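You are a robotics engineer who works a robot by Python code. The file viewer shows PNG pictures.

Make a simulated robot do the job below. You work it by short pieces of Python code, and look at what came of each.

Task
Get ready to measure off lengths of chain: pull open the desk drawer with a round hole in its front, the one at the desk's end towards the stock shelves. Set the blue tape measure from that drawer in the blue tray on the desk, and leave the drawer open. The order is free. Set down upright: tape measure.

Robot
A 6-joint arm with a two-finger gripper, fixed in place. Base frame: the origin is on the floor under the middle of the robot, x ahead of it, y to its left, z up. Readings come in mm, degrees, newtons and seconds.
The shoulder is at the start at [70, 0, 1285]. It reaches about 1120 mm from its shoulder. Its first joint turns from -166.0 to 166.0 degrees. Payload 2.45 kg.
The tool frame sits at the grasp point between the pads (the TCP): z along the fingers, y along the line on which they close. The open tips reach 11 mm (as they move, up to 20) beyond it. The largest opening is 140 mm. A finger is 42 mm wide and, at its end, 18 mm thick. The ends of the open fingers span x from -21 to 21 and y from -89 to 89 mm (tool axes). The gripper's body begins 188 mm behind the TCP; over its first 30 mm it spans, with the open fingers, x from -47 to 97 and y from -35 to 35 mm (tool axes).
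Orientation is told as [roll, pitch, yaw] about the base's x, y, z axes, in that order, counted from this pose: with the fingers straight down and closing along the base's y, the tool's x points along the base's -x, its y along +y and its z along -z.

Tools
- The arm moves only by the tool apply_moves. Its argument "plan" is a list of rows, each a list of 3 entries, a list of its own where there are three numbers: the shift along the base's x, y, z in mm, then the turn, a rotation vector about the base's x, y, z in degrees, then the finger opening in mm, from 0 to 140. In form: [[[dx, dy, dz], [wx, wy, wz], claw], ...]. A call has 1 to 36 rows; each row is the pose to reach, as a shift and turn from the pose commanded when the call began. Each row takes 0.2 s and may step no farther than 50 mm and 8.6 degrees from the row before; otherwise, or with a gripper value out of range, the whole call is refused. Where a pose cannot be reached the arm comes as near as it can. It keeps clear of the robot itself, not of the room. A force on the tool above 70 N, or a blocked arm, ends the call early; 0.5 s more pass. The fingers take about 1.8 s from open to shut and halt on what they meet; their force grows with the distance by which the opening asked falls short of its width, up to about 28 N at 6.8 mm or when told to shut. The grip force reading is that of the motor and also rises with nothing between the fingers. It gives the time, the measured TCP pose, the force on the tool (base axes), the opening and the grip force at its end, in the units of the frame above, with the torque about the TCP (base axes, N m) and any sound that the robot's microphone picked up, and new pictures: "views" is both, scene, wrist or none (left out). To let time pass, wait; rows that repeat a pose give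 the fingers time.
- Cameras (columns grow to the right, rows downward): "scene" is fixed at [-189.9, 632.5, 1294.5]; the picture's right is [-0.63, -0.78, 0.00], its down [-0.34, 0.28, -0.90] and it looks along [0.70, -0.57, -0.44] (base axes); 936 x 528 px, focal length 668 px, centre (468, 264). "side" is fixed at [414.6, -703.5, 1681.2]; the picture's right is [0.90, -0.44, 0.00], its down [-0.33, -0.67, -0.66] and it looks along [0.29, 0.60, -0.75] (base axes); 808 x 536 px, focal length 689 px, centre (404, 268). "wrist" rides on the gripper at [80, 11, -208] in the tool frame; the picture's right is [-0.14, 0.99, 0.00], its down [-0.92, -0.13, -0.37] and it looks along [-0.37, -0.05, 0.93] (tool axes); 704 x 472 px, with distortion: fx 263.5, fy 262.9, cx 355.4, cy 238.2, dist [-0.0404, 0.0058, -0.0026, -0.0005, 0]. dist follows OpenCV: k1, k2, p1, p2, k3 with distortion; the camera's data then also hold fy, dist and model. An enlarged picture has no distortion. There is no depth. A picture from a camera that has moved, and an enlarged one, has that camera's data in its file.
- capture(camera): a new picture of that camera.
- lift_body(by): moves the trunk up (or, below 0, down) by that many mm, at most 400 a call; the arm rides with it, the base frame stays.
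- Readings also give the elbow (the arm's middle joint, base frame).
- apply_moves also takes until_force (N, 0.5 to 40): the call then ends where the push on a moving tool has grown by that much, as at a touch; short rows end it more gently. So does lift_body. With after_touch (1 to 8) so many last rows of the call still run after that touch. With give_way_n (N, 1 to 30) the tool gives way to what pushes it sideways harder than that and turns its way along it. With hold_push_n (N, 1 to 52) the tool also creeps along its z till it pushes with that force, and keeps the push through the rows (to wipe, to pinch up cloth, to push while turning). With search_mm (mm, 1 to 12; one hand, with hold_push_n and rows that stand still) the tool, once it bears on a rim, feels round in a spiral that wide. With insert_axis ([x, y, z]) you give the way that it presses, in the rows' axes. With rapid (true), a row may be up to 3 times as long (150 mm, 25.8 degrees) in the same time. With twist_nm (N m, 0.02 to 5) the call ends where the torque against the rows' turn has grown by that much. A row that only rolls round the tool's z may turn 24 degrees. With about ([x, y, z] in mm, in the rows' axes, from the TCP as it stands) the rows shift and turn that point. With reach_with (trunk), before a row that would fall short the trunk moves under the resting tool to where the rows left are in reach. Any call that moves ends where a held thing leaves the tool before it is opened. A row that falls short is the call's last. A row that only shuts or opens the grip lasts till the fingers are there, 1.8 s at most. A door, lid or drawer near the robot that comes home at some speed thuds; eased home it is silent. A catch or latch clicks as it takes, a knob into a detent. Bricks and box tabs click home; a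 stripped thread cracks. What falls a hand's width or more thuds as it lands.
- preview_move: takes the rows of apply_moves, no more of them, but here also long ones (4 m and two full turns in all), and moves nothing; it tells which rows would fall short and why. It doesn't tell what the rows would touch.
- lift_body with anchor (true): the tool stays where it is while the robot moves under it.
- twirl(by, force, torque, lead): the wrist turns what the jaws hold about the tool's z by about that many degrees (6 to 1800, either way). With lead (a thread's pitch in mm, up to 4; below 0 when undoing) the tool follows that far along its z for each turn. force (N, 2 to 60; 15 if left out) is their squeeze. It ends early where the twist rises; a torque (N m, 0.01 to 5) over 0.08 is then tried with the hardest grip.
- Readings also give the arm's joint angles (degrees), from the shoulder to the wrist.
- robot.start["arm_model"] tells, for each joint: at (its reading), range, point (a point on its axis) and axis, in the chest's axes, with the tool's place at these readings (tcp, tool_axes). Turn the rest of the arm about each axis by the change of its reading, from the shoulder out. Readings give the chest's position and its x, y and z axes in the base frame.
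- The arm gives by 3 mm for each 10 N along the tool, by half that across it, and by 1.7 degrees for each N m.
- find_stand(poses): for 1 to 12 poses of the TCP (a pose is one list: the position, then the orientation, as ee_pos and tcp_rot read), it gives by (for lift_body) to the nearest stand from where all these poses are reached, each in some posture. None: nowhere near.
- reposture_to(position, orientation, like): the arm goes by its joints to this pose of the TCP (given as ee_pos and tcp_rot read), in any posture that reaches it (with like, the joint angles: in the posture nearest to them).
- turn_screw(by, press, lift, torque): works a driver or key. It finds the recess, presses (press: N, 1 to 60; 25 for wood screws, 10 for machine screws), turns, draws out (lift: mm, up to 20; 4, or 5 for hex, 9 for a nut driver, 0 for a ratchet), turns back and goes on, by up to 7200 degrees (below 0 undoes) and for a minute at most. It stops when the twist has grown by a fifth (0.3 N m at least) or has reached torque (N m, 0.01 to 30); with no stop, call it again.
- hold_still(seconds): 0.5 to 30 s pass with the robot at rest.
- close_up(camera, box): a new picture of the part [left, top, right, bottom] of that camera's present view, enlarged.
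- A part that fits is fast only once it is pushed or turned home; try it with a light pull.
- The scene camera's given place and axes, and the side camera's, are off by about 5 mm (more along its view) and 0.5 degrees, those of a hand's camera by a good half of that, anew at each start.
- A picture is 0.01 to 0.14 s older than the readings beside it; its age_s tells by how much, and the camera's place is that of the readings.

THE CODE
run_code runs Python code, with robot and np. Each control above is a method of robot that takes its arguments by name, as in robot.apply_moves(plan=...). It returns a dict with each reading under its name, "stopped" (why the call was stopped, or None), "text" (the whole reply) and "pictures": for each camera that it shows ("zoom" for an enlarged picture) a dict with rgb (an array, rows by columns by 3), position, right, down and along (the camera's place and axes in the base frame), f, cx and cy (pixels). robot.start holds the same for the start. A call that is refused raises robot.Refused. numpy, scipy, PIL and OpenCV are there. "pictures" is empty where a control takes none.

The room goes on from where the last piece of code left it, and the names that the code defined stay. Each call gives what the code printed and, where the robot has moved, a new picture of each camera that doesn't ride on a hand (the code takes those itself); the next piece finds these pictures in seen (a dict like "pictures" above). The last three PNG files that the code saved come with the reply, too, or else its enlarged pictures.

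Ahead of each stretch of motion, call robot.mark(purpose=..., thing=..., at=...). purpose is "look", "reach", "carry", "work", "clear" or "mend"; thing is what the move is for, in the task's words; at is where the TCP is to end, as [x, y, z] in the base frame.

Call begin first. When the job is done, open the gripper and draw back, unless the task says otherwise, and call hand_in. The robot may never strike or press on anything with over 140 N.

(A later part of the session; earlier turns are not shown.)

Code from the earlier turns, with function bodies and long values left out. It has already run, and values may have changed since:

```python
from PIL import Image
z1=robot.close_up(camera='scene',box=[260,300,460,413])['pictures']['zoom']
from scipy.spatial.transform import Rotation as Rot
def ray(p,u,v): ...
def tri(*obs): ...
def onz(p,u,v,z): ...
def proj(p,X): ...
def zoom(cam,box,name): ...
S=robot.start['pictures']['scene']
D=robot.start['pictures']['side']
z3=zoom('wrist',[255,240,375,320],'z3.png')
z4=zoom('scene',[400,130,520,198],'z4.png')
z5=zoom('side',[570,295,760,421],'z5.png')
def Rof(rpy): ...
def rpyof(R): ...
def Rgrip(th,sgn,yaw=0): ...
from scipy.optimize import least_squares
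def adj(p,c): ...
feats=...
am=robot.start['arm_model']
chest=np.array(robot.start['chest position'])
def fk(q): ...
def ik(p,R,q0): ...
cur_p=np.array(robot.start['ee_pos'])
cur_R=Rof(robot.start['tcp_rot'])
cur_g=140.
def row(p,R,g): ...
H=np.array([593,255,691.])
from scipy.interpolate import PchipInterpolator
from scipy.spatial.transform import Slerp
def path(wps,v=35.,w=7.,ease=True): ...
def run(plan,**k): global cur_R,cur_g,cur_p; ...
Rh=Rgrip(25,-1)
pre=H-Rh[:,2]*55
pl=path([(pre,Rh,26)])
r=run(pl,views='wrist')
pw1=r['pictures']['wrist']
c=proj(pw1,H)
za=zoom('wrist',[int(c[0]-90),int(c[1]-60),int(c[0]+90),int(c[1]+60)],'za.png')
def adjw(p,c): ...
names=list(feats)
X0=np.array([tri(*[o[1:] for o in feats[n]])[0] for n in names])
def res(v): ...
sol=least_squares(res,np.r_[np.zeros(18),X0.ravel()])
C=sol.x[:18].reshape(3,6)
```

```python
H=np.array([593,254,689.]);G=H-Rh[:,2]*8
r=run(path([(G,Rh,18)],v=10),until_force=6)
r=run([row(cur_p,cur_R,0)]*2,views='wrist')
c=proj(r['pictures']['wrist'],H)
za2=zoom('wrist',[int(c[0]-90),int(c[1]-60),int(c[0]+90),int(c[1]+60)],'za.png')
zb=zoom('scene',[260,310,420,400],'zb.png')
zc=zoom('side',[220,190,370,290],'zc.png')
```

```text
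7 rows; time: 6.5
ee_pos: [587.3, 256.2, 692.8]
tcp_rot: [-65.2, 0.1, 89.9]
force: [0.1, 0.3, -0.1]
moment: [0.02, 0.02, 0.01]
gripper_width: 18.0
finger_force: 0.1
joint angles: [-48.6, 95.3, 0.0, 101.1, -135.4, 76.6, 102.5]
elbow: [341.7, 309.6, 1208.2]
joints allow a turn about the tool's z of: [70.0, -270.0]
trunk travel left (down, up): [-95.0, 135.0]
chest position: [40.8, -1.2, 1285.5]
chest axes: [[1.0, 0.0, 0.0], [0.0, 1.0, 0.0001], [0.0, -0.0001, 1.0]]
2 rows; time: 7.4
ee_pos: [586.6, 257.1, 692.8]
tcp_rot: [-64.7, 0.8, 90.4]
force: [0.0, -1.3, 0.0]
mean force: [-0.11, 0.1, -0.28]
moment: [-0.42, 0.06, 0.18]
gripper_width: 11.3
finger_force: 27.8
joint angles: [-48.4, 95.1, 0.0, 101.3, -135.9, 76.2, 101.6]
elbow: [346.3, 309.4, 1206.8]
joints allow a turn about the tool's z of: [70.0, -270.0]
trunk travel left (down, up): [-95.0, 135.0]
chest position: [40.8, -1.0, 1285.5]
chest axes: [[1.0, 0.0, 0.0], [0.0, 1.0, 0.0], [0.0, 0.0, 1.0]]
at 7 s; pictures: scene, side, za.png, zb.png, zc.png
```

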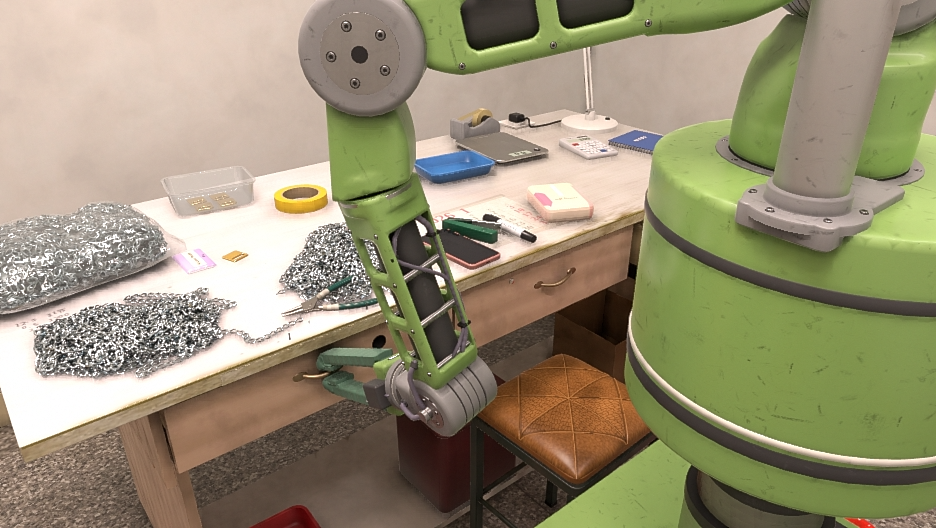

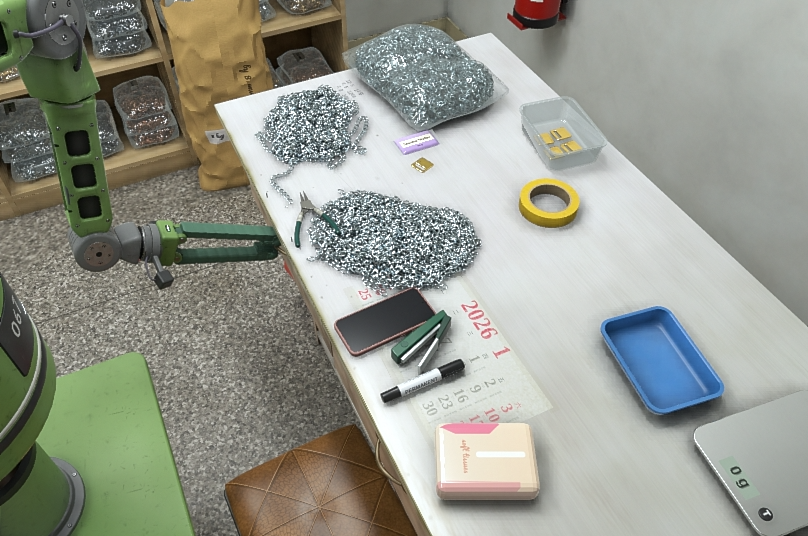

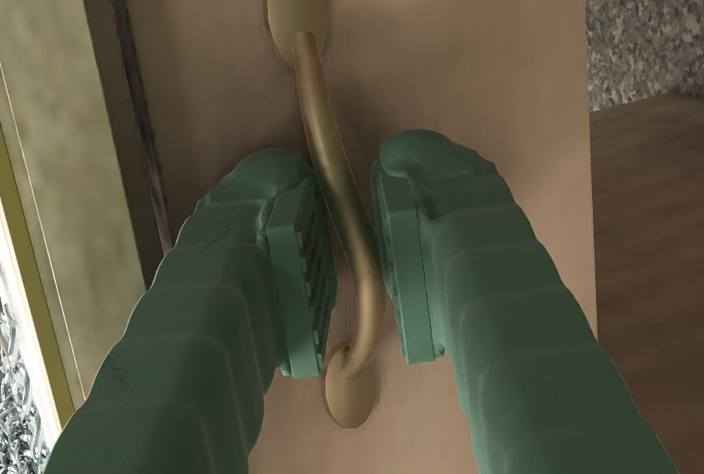

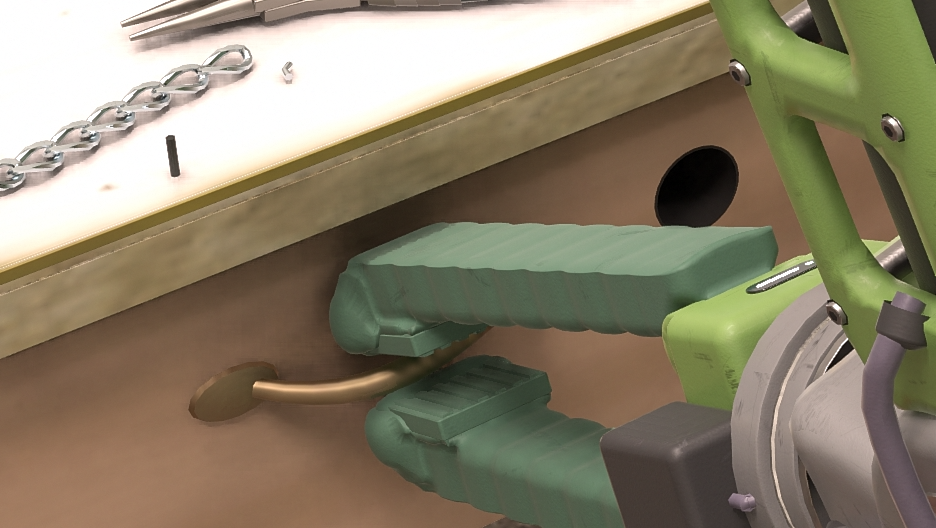

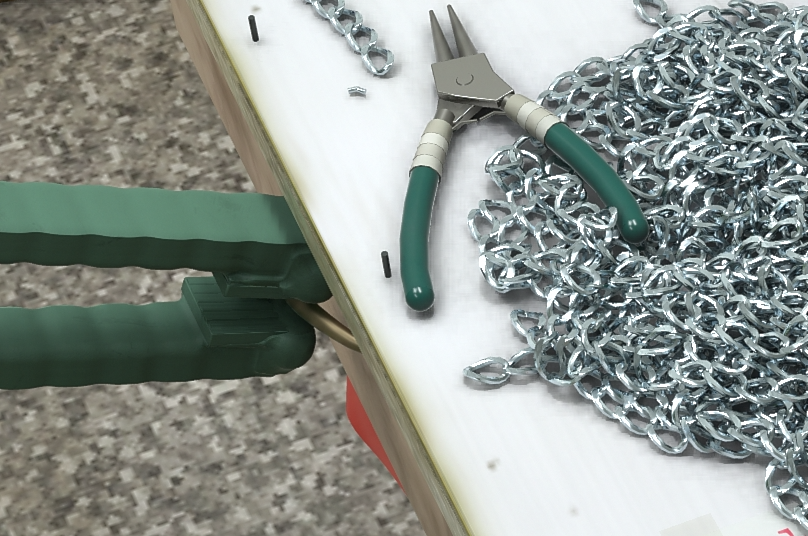

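```python
tgt=cur_p+[-185,0,0]
pl=path([(tgt,cur_R,0)],v=18);print(robot.preview_move(plan=pl)['text'])
robot.mark(purpose='work',thing='desk drawer with a round hole',at=tgt.round(0).tolist())
r=run(pl,until_force=30,views='wrist');pw2=r['pictures']['wrist'];Image.fromarray(pw2['rgb']).save('w2.png')
zd=zoom('side',[90,150,390,400],'zd.png')
```

```text
every row is in reach
13 rows; time: 15.2
ee_pos: [403.8, 255.3, 693.3]
tcp_rot: [-65.1, 0.8, 90.4]
force: [6.0, 2.2, -0.3]
moment: [-0.47, -0.11, 0.16]
gripper_width: 11.3
finger_force: 28.2
joint angles: [-80.2, 98.4, 0.0, 109.9, -110.7, 72.7, 118.5]
elbow: [139.2, 399.3, 1185.4]
joints allow a turn about the tool's z of: [50.0, -290.0]
trunk travel left (down, up): [-95.0, 135.0]
chest position: [41.0, -1.0, 1285.6]
chest axes: [[1.0, 0.0, -0.0002], [0.0, 1.0, -0.0001], [0.0002, 0.0001, 1.0]]
at 15 s; pictures: scene, side, w2.png, zd.png
```

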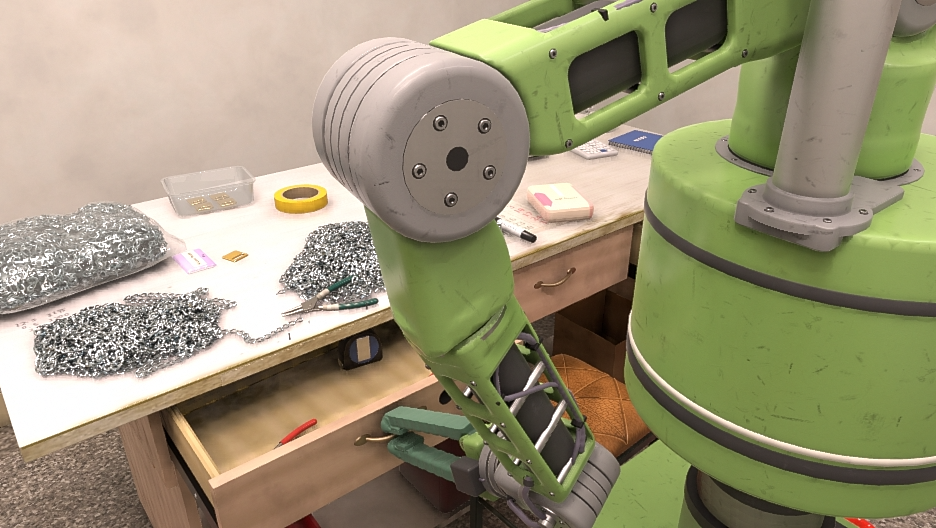

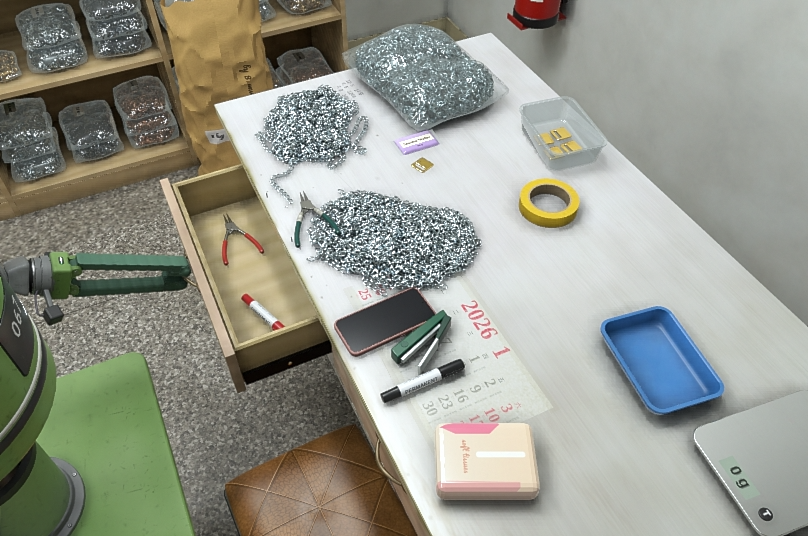

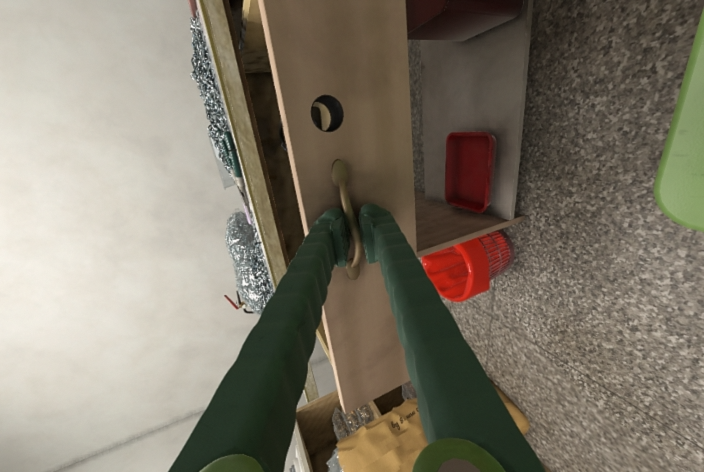

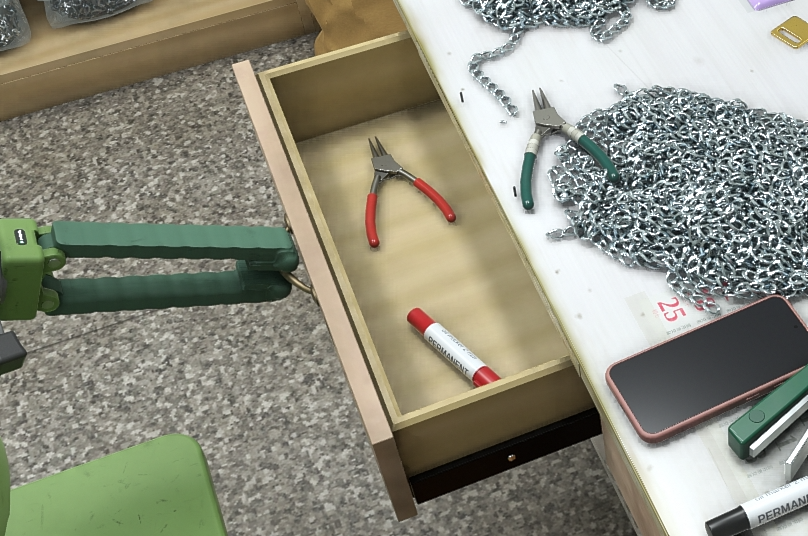

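```python
ze=zoom('scene',[290,315,430,394],'ze.png')
Image.fromarray(np.clip(255*(ze['rgb']/255.)**.55,0,255).astype(np.uint8)).save('ze.png')
Sa=adj(S,C[0]);Da=adj(D,C[1])
print('floor pt',tri((Sa,315,422),(adj(zd,C[1]),451,218)))
for uv in[(345,371),(383,360),(335,358)]:print(onz(Sa,*uv,632))
Hc=cur_p+cur_R[:,2]*8
def gp(d,t,yaw=0):
    R=Rgrip(t,-1,yaw);return Hc-[d,0,0]-R[:,2]*8,R,0
for d,t in((40,30),(60,35),(80,40),(100,40),(100,45),(120,45),(120,50),(140,50),(140,55),(160,60)):
    print(d,t,robot.preview_move(plan=[row(*gp(d*s,25+(t-25)*s)) for s in(.25,.5,.75,1)])['text'][:150])
```

```text
floor pt (array([574.7, 302.2, 627.4]), [0.3, 0.3])
[655.1 203.1 632. ]
[641.7 135.8 632. ]
[699.7 197.1 632. ]
40 30 would fall short: row 3, 4 (row 3: the arm would meet the robot's body; short by 5.0 mm and 1.0 degrees; no clear posture reaches the last pose from h
60 35 would fall short: row 3, 4 (row 3: the arm would meet the robot's body; short by 15.0 mm and 3.0 degrees; no clear posture reaches the last pose from 
80 40 would fall short: row 2, 3, 4 (row 2: the arm would meet the robot's body; short by 6.0 mm and 1.0 degrees; no clear posture reaches the last pose fro
100 40 would fall short: row 2, 3, 4 (row 2: the arm would meet the robot's body; short by 23.0 mm and 4.0 degrees; no clear posture reaches the last pose fr
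100 45 would fall short: row 2, 3, 4 (row 2: the arm would meet the robot's body; short by 14.0 mm and 3.0 degrees; no clear posture reaches the last pose fr
120 45 would fall short: row 2, 3, 4 (row 2: the arm would meet the robot's body; short by 30.0 mm and 5.0 degrees; no clear posture reaches the last pose fr
120 50 would fall short: row 2, 3, 4 (row 2: the arm would meet the robot's body; short by 21.0 mm and 4.0 degrees; no clear posture reaches the last pose fr
140 50 would fall short: row 2, 3, 4 (row 2: the arm would meet the robot's body; short by 38.0 mm and 7.0 degrees; no clear posture reaches the last pose fr
140 55 would fall short: row 2, 3, 4 (row 2: the arm would meet the robot's body; short by 29.0 mm and 6.0 degrees; no clear posture reaches the last pose fr
160 60 would fall short: row 2, 3, 4 (row 2: the arm would meet the robot's body; short by 35.0 mm and 8.0 degrees; no clear posture reaches the last pose fr
at 15 s; pictures: scene, side, ze.png
```

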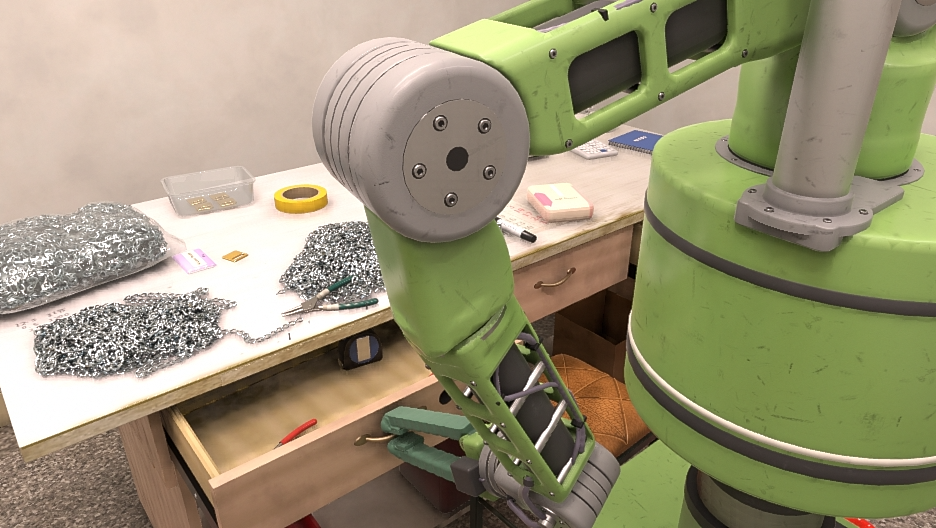

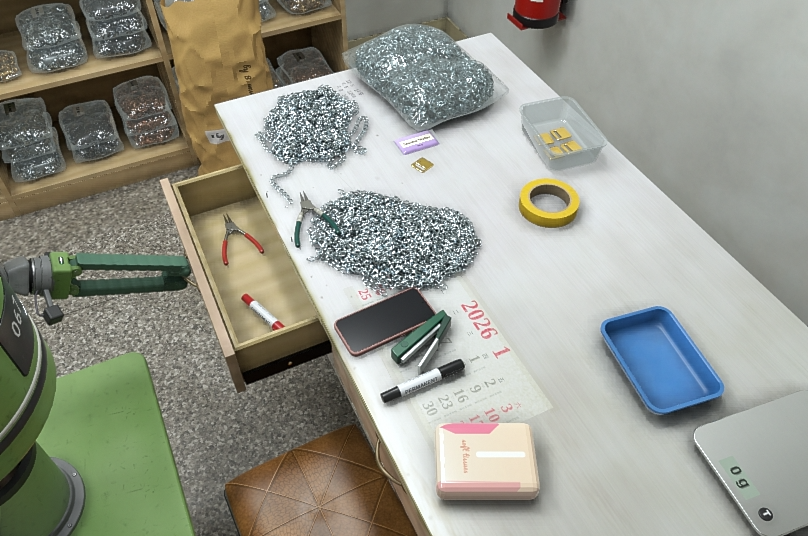

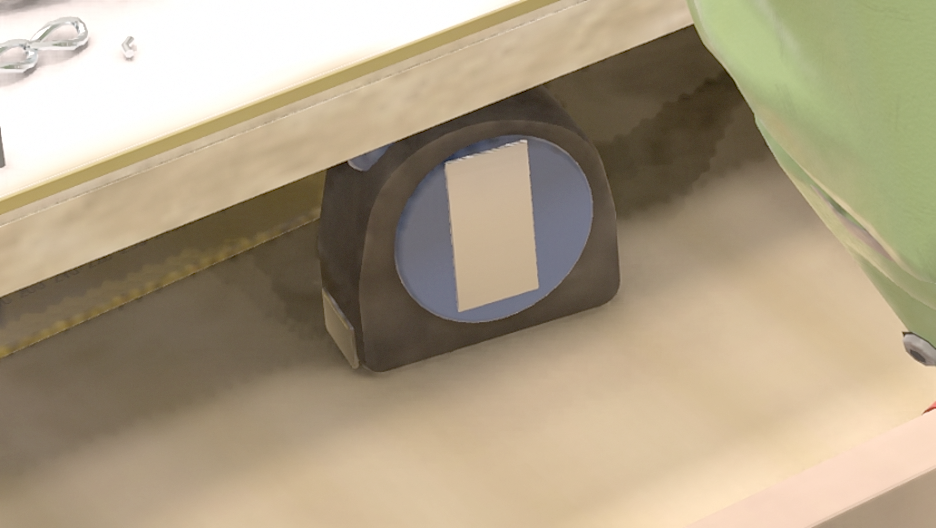

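```python
zf=zoom('side',[150,240,240,300],'zf.png')
zea=adj(ze,C[0])
for z in (621,625):
    a=onz(zea,365,377,z);b=onz(zea,620,300,z);c_=onz(zea,322,322,z);print(z,a,b,c_,np.linalg.norm(a-b),np.degrees(np.arctan2(*(a-b)[[0,1]])),'back wall',onz(zea,0,355,z),onz(zea,315,222,z))
    n=np.cross(a-b,[0,0,1]);n/=np.linalg.norm(n)
    for uv in [(493,229),(500,121),(362,270),(617,225)]:
        o,d=ray(zea,*uv);print('  ',uv,(o+d*((a-o)@n)/(d@n)).round(1))
z5a=adj(z5,C[1]);z4a=adj(z4,C[0])
for zz in (790,795):
    print('rim side',[onz(z5a,u,v,zz).tolist() for u,v in[(117,118),(408,33),(671,420),(350,513)]])
    print('rim scene',[onz(z4a,u,v,zz).tolist() for u,v in[(247,357),(72,240),(540,154),(760,258)]])
print('edge low',[(lambda o,d:(o+d*(599-o[0])/d[0]).round(1))(*ray(zea,u,v)) for u,v in[(0,295),(690,25),(0,215)]])
def Rup(th,az):
    t=np.radians(th);z=np.array([np.cos(t),0,-np.sin(t)]);x=np.array([np.sin(t),0,np.cos(t)])
    return Rot.from_euler('z',az,degrees=True).as_matrix()@np.c_[x,np.cross(z,x),z]
for P in ([1037,-332,798],[1020,-320,798]):
  for th in (25,30,35,40,45):
    print(P,th,[robot.find_stand(poses=[P+rpyof(Rup(th,az)).round(1).tolist()])['text'] for az in(-11,-20,-30)])
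for d,t in((15,25),(25,29),(30,31),(35,33),(42,35)):
    print(d,t,robot.preview_move(plan=[row(*gp(d*s,25+(t-25)*s)) for s in(.25,.5,.75,1)])['text'][:120])
```

```text
621 [668.5 197.1 621. ] [656.1 127.8 621. ] [697.  193.4 621. ] 70.40063920164361 10.144701142026534 back wall [736.8 265.1 621. ] [739.5 171.6 621. ]
   (493, 229) [661.9 160.4 654.1]
   (500, 121) [661.2 156.3 685.5]
   (362, 270) [668.2 195.2 653.3]
   (617, 225) [656.  127.2 644.4]
625 [663.4 199.7 625. ] [651.1 130.8 625. ] [691.8 196.  625. ] 69.98928489418931 10.121793482922529 back wall [731.2 267.3 625. ] [734.  174.3 625. ]
   (493, 229) [656.9 163.2 657.9]
   (500, 121) [656.1 159.1 689.1]
   (362, 270) [663.1 197.7 657.1]
   (617, 225) [651.  130.2 648.2]
rim side [[989.8, -235.2, 790.0], [1116.8, -250.1, 790.0], [1085.7, -426.9, 790.0], [960.6, -407.5, 790.0]]
rim scene [[996.7, -236.8, 790.0], [1122.6, -261.2, 790.0], [1100.3, -434.9, 790.0], [970.8, -417.6, 790.0]]
rim side [[986.6, -237.8, 795.0], [1112.8, -252.6, 795.0], [1081.9, -428.4, 795.0], [957.5, -409.2, 795.0]]
rim scene [[985.0, -228.2, 795.0], [1109.6, -252.4, 795.0], [1087.6, -424.4, 795.0], [959.3, -407.3, 795.0]]
edge low [array([599. , 317.4, 736. ]), array([599. , 137. , 735.6]), array([599. , 314.9, 755.8])]
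[1037, -332, 798] 25 ['by: None', 'by: None', 'by: None']
[1037, -332, 798] 30 ['by: None', 'by: None', 'by: None']
[1037, -332, 798] 35 ['by: None', 'by: None', 'by: None']
[1037, -332, 798] 40 ['by: None', 'by: None', 'by: None']
[1037, -332, 798] 45 ['by: None', 'by: None', 'by: None']
[1020, -320, 798] 25 ['by: None', 'by: None', 'by: None']
[1020, -320, 798] 30 ['by: None', 'by: None', 'by: None']
[1020, -320, 798] 35 ['by: None', 'by: None', 'by: None']
[1020, -320, 798] 40 ['by: None', 'by: None', 'by: None']
[1020, -320, 798] 45 ['by: None', 'by: None', 'by: None']
15 25 every row is in reach
25 29 every row is in reach
30 31 every row is in reach
35 33 every row is in reach
42 35 every row is in reach
at 15 s; pictures: scene, side, zf.png
```

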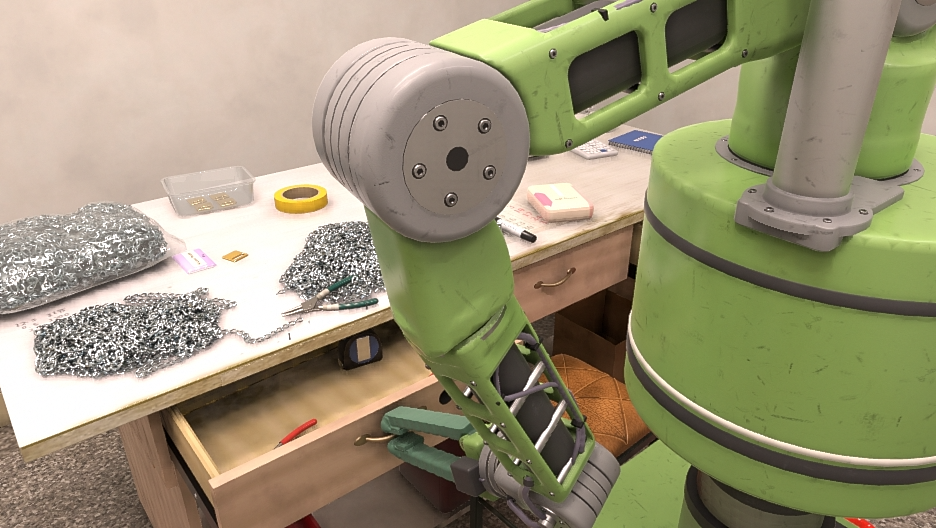

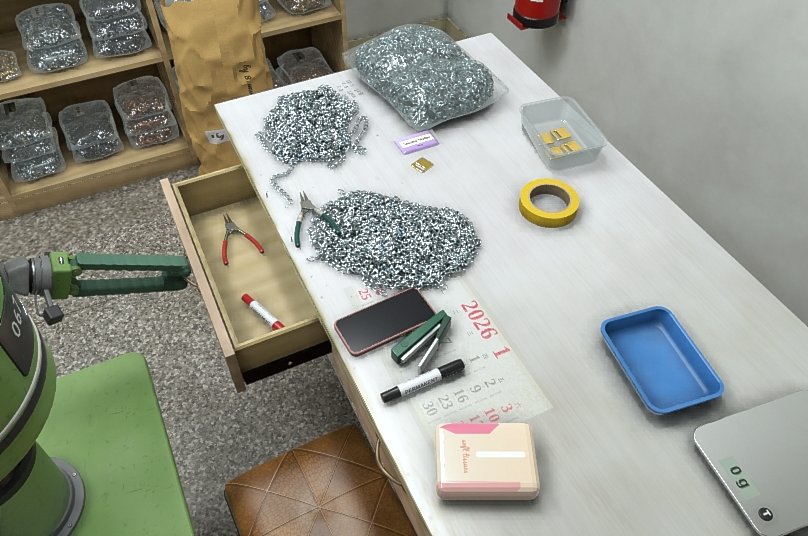

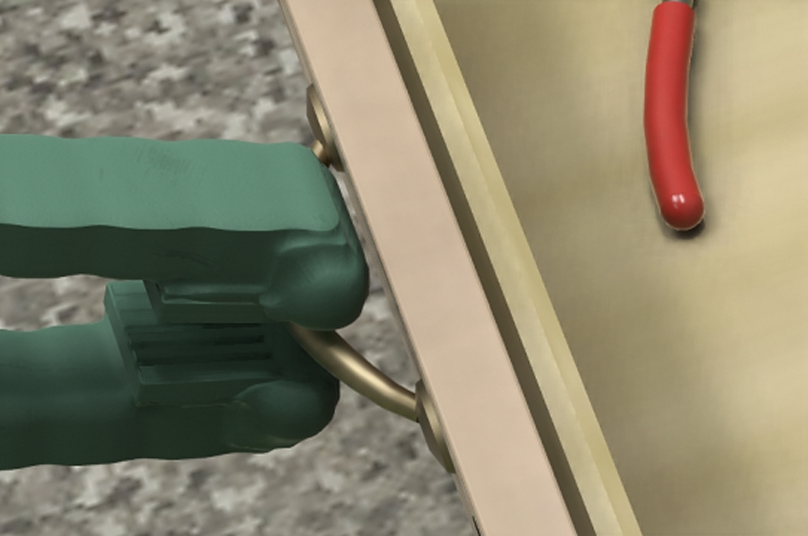

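```python
def Rtool(th,az,roll): return Rup(th,az)@Rot.from_euler('z',roll,degrees=True).as_matrix()
sh=chest+[30,0,0]
for P in ([1035,-328,798],[1020,-300,798],[1015,-285,810],[1000,-280,810],[980,-280,810],[950,-280,810]):
  for th in (20,30,40,50):
    R=Rup(th,-18);wd=np.linalg.norm(np.array(P)-320*R[:,2]-(sh-[0,0,95]))
    print(P,th,round(wd),[robot.find_stand(poses=[P+rpyof(Rtool(th,az,ro)).round(1).tolist()])['text'][4:] for az,ro in((-18,180),(-18,90),(-18,0),(-28,0),(-8,0))])
```

```text
[1035, -328, 798] 20 771 ['None', 'None', 'None', 'None', 'None']
[1035, -328, 798] 30 777 ['None', 'None', 'None', 'None', 'None']
[1035, -328, 798] 40 795 ['None', 'None', 'None', 'None', 'None']
[1035, -328, 798] 50 826 ['None', 'None', 'None', 'None', 'None']
[1020, -300, 798] 20 750 ['None', 'None', 'None', 'None', 'None']
[1020, -300, 798] 30 755 ['None', 'None', 'None', 'None', 'None']
[1020, -300, 798] 40 773 ['None', 'None', 'None', 'None', 'None']
[1020, -300, 798] 50 803 ['None', 'None', 'None', 'None', 'None']
[1015, -285, 810] 20 737 ['None', 'None', 'None', 'None', 'None']
[1015, -285, 810] 30 742 ['None', 'None', 'None', 'None', 'None']
[1015, -285, 810] 40 761 ['None', 'None', 'None', 'None', 'None']
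[1015, -285, 810] 50 792 ['None', 'None', 'None', 'None', 'None']
[1000, -280, 810] 20 722 ['None', 'None', 'None', 'None', 'None']
[1000, -280, 810] 30 727 ['0.0', '0.0', 'None', 'None', 'None']
[1000, -280, 810] 40 746 ['None', 'None', 'None', 'None', 'None']
[1000, -280, 810] 50 776 ['None', 'None', 'None', 'None', 'None']
[980, -280, 810] 20 705 ['0.0', '0.0', 'None', '0.0', '0.0']
[980, -280, 810] 30 709 ['0.0', '0.0', 'None', '0.0', '0.0']
[980, -280, 810] 40 727 ['0.0', '0.0', '0.0', '0.0', '0.0']
[980, -280, 810] 50 758 ['None', 'None', 'None', 'None', 'None']
[950, -280, 810] 20 678 ['0.0', '0.0', 'None', '0.0', '0.0']
[950, -280, 810] 30 682 ['0.0', '0.0', 'None', '0.0', '0.0']
[950, -280, 810] 40 699 ['0.0', '0.0', 'None', '0.0', '0.0']
[950, -280, 810] 50 729 ['0.0', '0.0', '0.0', '0.0', '0.0']
at 15 s; pictures: scene, side
```

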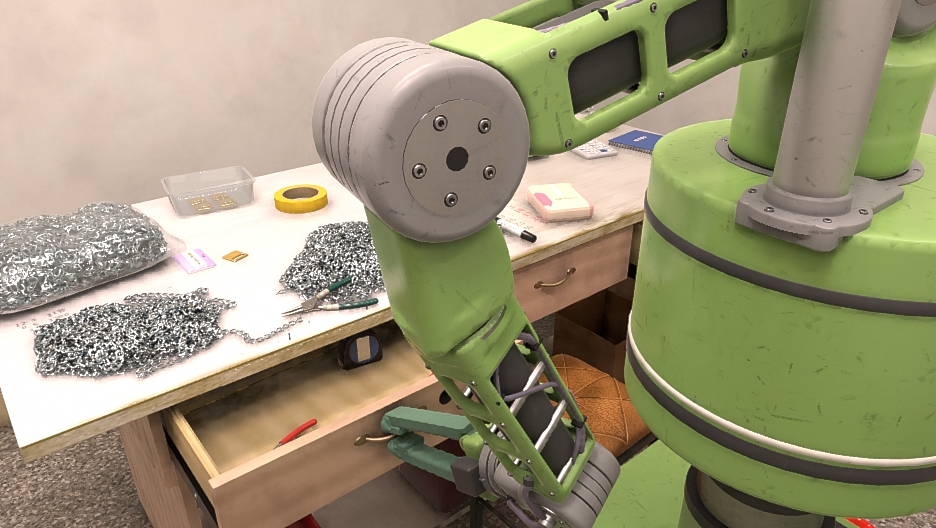

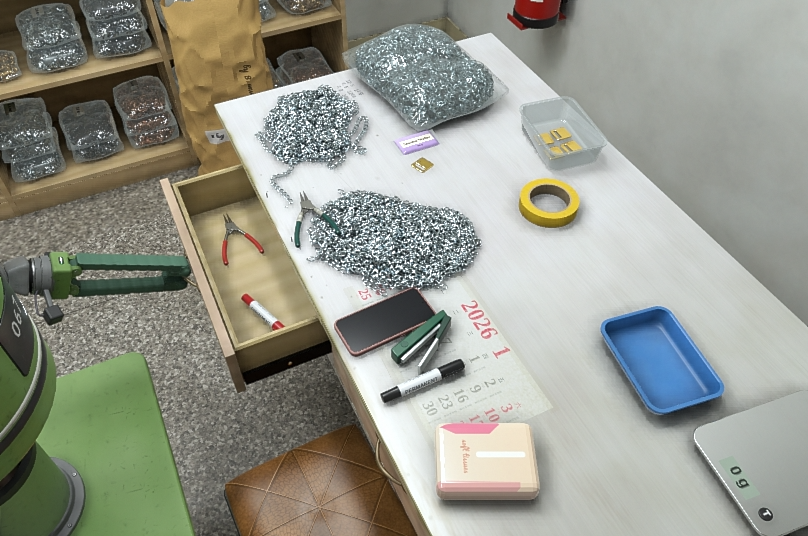

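```python
q_now=np.array(r['joint angles'])
def simq(wps,q,p0=None,R0_=None,show=True):
    p=cur_p if p0 is None else p0;R=cur_R if R0_ is None else R0_
    for (p1,R1,_) in wps:
        p1=np.array(p1,float);rv=Rot.from_matrix(R1@R.T).as_rotvec();mn=999
        for s in np.linspace(0,1,16)[1:]:
            q=ik(p+(p1-p)*s,Rot.from_rotvec(rv*s).as_matrix()@R,q);mn=min(mn,abs(q[5]))
        if show:print('   ',p1.round(0),q.round(0),round(mn))
        p,R=p1,R1
    return q
for th in (35,40,45):
  for P,az in (([1030,-325,893],-25),([1020,-305,893],-25),([1012,-300,893],-25),([1012,-300,893],-20)):
    Rg=Rup(th,-10);T=np.array([640,161,657.]);p1,R1,_=gp(30,31)
    wps=[(p1,R1,0),(p1+[-20,0,25],Rgrip(40,-1),20),([400,240,790],Rtool(48,-5,70),50),([480,190,800],Rg,90),(T,Rg,90),(T+[-80,14,15],Rg,0),([540,150,860],Rg,0),([800,-200,980],Rup(th,az),0),(np.array(P)+[-5,0,50],Rup(th,az),0),(P,Rup(th,az),0)]
    print(th,P,az,round(np.linalg.norm(np.array(P)-320*Rup(th,az)[:,2]-sh)),robot.preview_move(plan=[row(*w_) for w_ in wps])['text'][:200])
  simq(wps,q_now)
```

```text
35 [1030, -325, 893] -25 781 every row is in reach
35 [1020, -305, 893] -25 766 every row is in reach
35 [1012, -300, 893] -25 758 every row is in reach
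35 [1012, -300, 893] -20 755 would fall short: row 8, 9 (row 8: joint 4 at its end (1 is at the shoulder); short by 103.0 mm and 3.0 degrees; another posture of the arm reaches the last pose; with reach_with the robot looks for a
    [371. 254. 693.] [ -84.   95.    0.  115. -111.   66.  123.] 66
    [351. 254. 718.] [ -82.   86.   -0.  125. -119.   60.  125.] 60
    [400. 240. 790.] [ -66.   69.   -0.  135. -128.   54.   98.] 54
    [480. 190. 800.] [ -57.   76.    0.  130. -125.   68.   26.] 54
    [640. 161. 657.] [ -34.   93.    0.   99. -141.   64.    9.] 64
    [560. 175. 672.] [ -44.   92.    0.  108. -135.   68.   17.] 64
    [540. 150. 860.] [ -43.   67.    0.  136. -136.   70.   19.] 68
    [ 800. -200.  980.] [  13.   50.    0.  113. -170.   38.   -3.] 38
    [1007. -300.  943.] [  17.   75.    0.   58. -162.    8.  -16.] 8
    [1012. -300.  893.] [  17.   81.    0.   52. -161.    8.  -17.] 8
40 [1030, -325, 893] -25 792 every row is in reach
40 [1020, -305, 893] -25 777 every row is in reach
40 [1012, -300, 893] -25 768 every row is in reach
40 [1012, -300, 893] -20 766 would fall short: row 8, 9 (row 8: joint 4 at its end (1 is at the shoulder); short by 47.0 mm and 1.0 degrees; another posture of the arm reaches the last pose; with reach_with the robot looks for a 
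    [371. 254. 693.] [ -84.   95.    0.  115. -111.   66.  123.] 66
    [351. 254. 718.] [ -82.   86.   -0.  125. -119.   60.  125.] 60
    [400. 240. 790.] [ -66.   69.   -0.  135. -128.   54.   98.] 54
    [480. 190. 800.] [ -54.   73.    0.  132. -129.   63.   24.] 54
    [640. 161. 657.] [ -32.   90.    0.  101. -143.   58.    8.] 58
    [560. 175. 672.] [ -41.   89.    0.  110. -138.   63.   16.] 58
    [540. 150. 860.] [ -40.   63.    0.  137. -139.   64.   16.] 63
    [ 800. -200.  980.] [  13.   49.    0.  111. -169.   29.   -5.] 29
    [1007. -300.  943.] [  17.   75.    0.   54.  -55.    3. -123.] 3
    [1012. -300.  893.] [  17.   82.    0.   47.  -59.    3. -119.] 3
45 [1030, -325, 893] -25 805 would fall short: row 10 (row 10: the arm is stretched; short by 6.0 mm and 0.0 degrees; the last pose is in reach with the trunk moved by -50.0 mm; with reach_with the robot looks for a place from wh
45 [1020, -305, 893] -25 790 every row is in reach
45 [1012, -300, 893] -25 782 every row is in reach
45 [1012, -300, 893] -20 779 would fall short: row 9 (row 9: the arm can't take that pose from this posture; short by 65.0 mm and 0.0 degrees; another posture of the arm reaches the last pose; with reach_with the robot looks for 
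    [371. 254. 693.] [ -84.   95.    0.  115. -111.   66.  123.] 66
    [351. 254. 718.] [ -82.   86.   -0.  125. -119.   60.  125.] 60
    [400. 240. 790.] [ -66.   69.   -0.  135. -128.   54.   98.] 54
    [480. 190. 800.] [ -51.   69.   -0.  133. -133.   58.   23.] 54
    [640. 161. 657.] [ -30.   87.   -0.  102. -144.   52.    7.] 52
    [560. 175. 672.] [ -39.   86.   -0.  112. -141.   57.   15.] 52
    [540. 150. 860.] [ -38.   59.   -0.  137. -141.   56.   14.] 56
    [ 800. -200.  980.] [  13.   47.   -0.  108. -166.   20.   -8.] 20
    [1007. -300.  943.] [  17.   76.   -0.   47.  -10.   12. -168.] 3
    [1012. -300.  893.] [  17.   83.   -0.   40.  -10.   12. -168.] 12
at 15 s; pictures: scene, side
```

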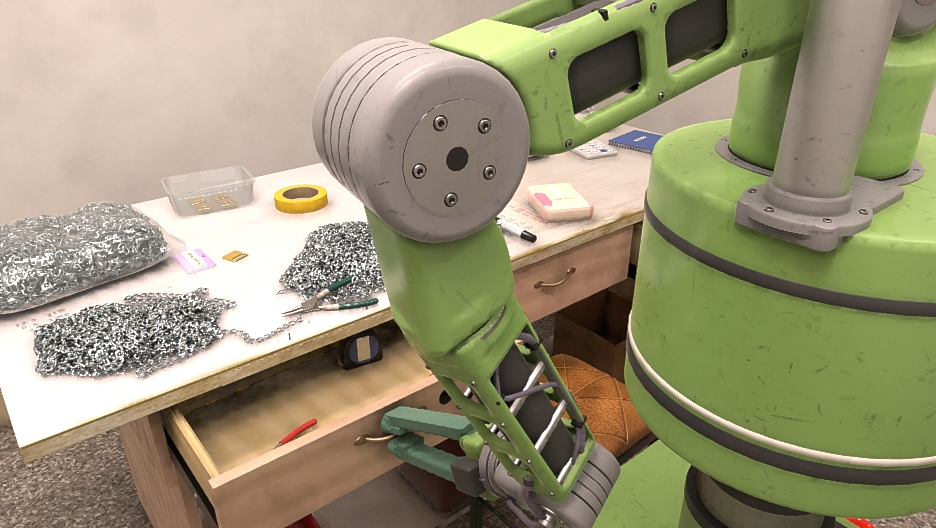

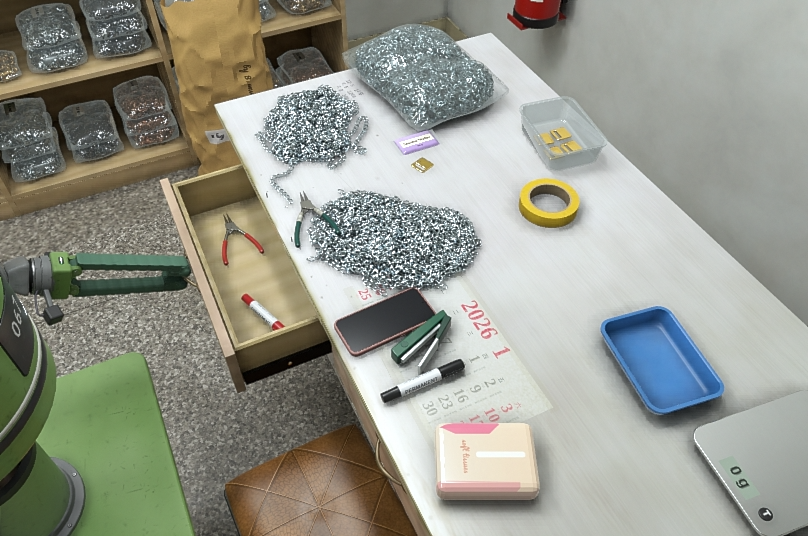

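```python
pl=path([gp(35,33)],v=10)
robot.mark(purpose='work',thing='desk drawer with a round hole',at=gp(35,33)[0].round(0).tolist())
r=run(pl,until_force=22)
zf=zoom('side',[130,245,220,305],'zf.png')
zd=zoom('side',[90,150,390,400],'zd.png')
```

```text
6 rows; time: 17.2
ee_pos: [369.3, 255.8, 694.2]
tcp_rot: [-57.6, 0.8, 90.8]
force: [10.3, 2.4, 2.4]
moment: [-0.44, -0.13, 0.26]
gripper_width: 10.6
finger_force: 27.5
joint angles: [-83.5, 93.7, 0.0, 116.2, -112.8, 65.5, 122.0]
elbow: [118.3, 412.3, 1218.2]
joints allow a turn about the tool's z of: [50.0, -290.0]
trunk travel left (down, up): [-95.0, 135.0]
chest position: [41.2, -1.0, 1285.5]
chest axes: [[1.0, 0.0, -0.0003], [0.0, 1.0, -0.0001], [0.0003, 0.0001, 1.0]]
at 17 s; pictures: scene, side, zf.png, zd.png
```

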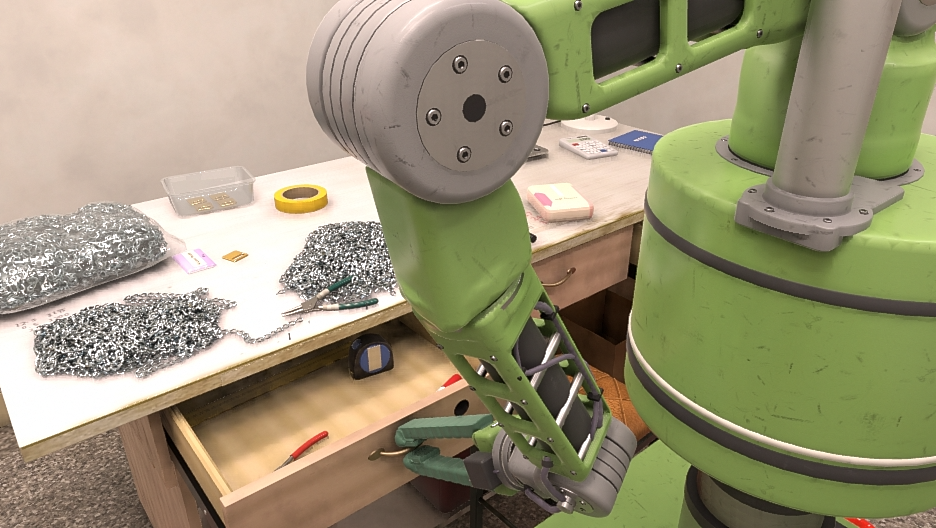

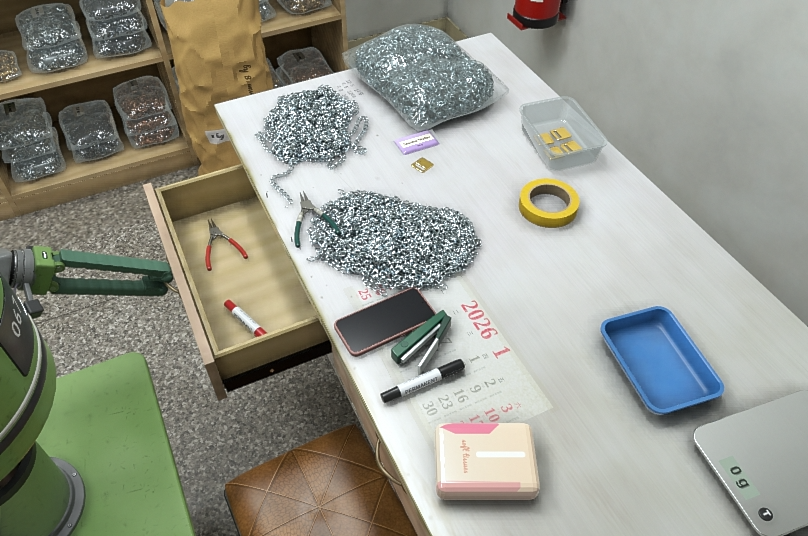

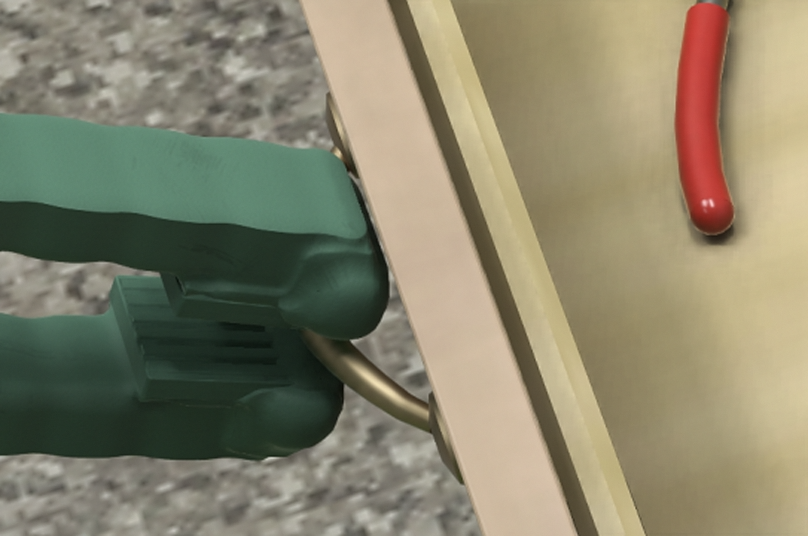

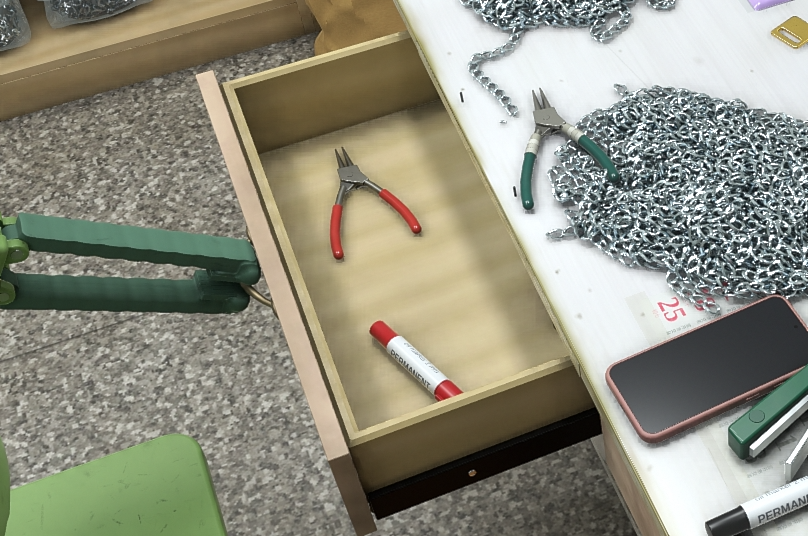

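```python
zg=zoom('scene',[300,318,440,397],'zg.png')
Image.fromarray(np.clip(255*(zg['rgb']/255.)**.6,0,255).astype(np.uint8)).save('zg.png')
print('front top corner',tri((Sa,221,497),(adj(zd,C[1]),213,71)),tri((Sa,226,505),(adj(zd,C[1]),196,75)))
def toolpts(g):
    pts=[]
    for s in(-1,1):
        for z in np.linspace(-188,20-9*(g/140)**2,27):
            k=(z+188)/188;inner=12+(g/2+6-12)*k;hw=21 if z>-2 else 15
            for y in((inner-6 if z>-25 else inner),inner+14):
                for x in(-hw,0,hw):pts.append([x,s*y,z])
    for z in(-188,-203,-218):
        for x in(-47,0,47,97):
            for y in(-35,0,35):pts.append([x,y,z])
    for z in np.linspace(-230,-360,8):
        for a in np.linspace(0,6.28,12):pts.append([55*np.cos(a),55*np.sin(a),z])
    return np.array(pts)
boxes={'desk':([599,-900,733],[1300,655,762]),'front':([395,5,615],[424,500,728]),'floor':([424,20,600],[720,480,623])}
def clear(plan,extra=None):
    out={k:(999,0) for k in boxes}
    for i,(d,w_,g) in enumerate(plan):
        R=Rot.from_rotvec(w_,degrees=True).as_matrix()@cur_R;tp=toolpts(g if extra is None else 68)
        if extra is not None:tp=np.r_[tp,extra]
        X=tp@R.T+cur_p+d
        for k,(lo,hi) in boxes.items():
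            m=np.linalg.norm(np.maximum(0,np.maximum(lo-X,X-hi)),axis=1).min()
            if m<out[k][0]:out[k]=(round(float(m),1),i)
    return out
T=np.array([640,161,657.]);Rg=Rup(38,-10);preT=T-Rg[:,2]*95
z0=cur_R[:,2].copy();p0=cur_p.copy();cur_g=17
wps=[(p0-z0*14,Rgrip(37,-1),19),(p0-z0*32+[0,0,3],Rgrip(44,-1),24),([338,252,755],Rtool(52,0,80),32),([385,232,785],Rtool(50,-4,55),50),([470,192,782],Rtool(41,-9,15),80),(preT,Rg,96)]
pl=path(wps,v=28);print(len(pl),robot.preview_move(plan=pl)['text']);print([clear([x])['front'][0] for x in pl],clear(pl))
simq(wps,np.array(r['joint angles']))
print(clear([row(T-Rg[:,2]*s,Rg,92) for s in np.linspace(95,0,20)]))
```

```text
front top corner (array([412.9, 493.5, 725.4]), [0.1, 0.1]) (array([396.9, 493.8, 726.2]), [0.1, 0.1])
19 every row is in reach
[2.7, 13.5, 18.1, 30.2, 40.8, 43.1, 39.7, 30.4, 21.2, 11.8, 9.9, 11.4, 19.9, 34.9, 48.2, 55.7, 58.3, 59.0, 59.2] {'desk': (3.8, 17), 'front': (2.7, 0), 'floor': (66.2, 18)}
    [355. 254. 701.] [ -84.   90.   -0.  120. -116.   62.  125.] 62
    [339. 254. 714.] [ -81.   84.   -0.  126. -122.   57.  127.] 57
    [338. 252. 755.] [ -74.   74.   -0.  135. -131.   52.  116.] 52
    [385. 232. 785.] [ -66.   70.   -0.  137. -131.   54.   86.] 52
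    [470. 192. 782.] [ -55.   75.   -0.  131. -131.   63.   41.] 54
    [566. 174. 715.] [ -42.   84.   -0.  115. -137.   65.   16.] 64
{'desk': (6.1, 1), 'front': (28.2, 17), 'floor': (7.5, 19)}
at 17 s; pictures: scene, side, zg.png
```

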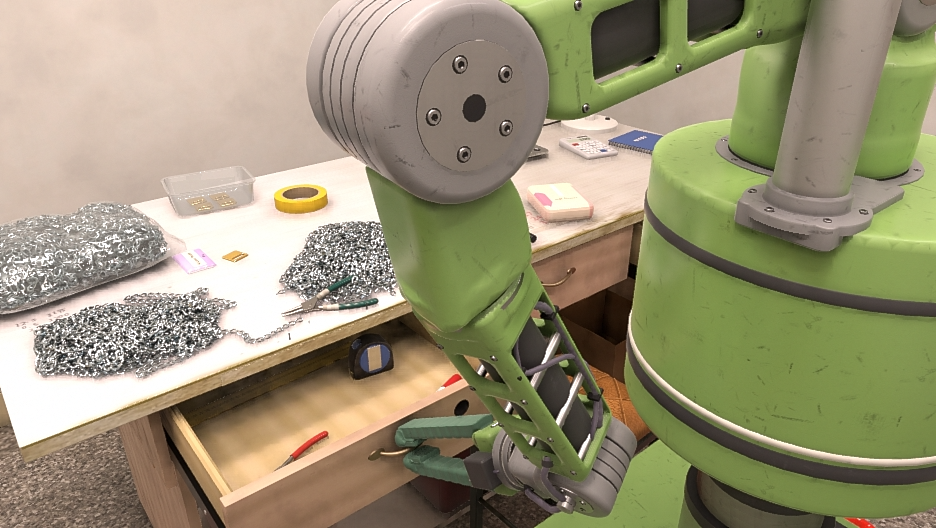

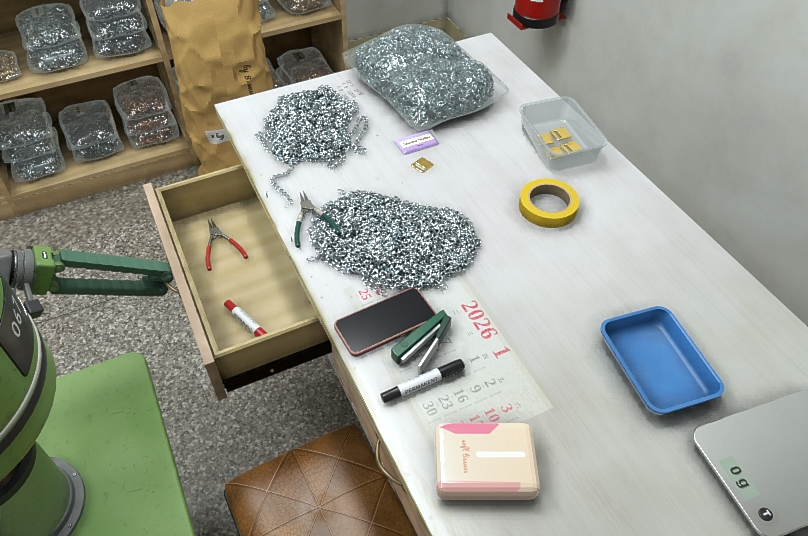

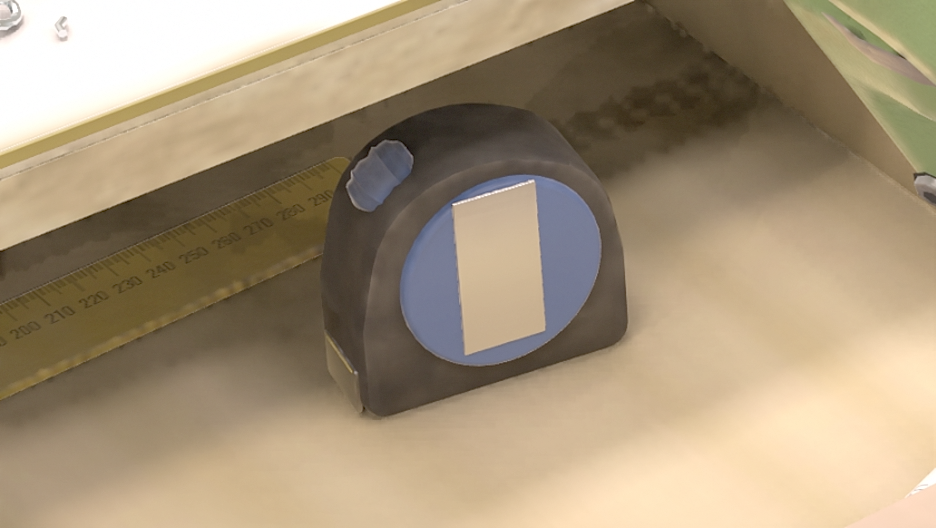

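```python
zh=zoom('wrist',[110,20,400,300],'zh.png')
im=np.clip(255*(zh['rgb']/255.)**.5,0,255).astype(np.uint8)
Image.fromarray(np.rot90(im,-1)).resize((im.shape[0]*2,im.shape[1]*2),Image.LANCZOS).save('zh.png')
zi=zoom('scene',[160,300,480,480],'zi.png')
Image.fromarray(np.clip(255*(zi['rgb']/255.)**.6,0,255).astype(np.uint8)).save('zi.png')
```

```text
at 17 s; pictures: zh.png, zi.png
```

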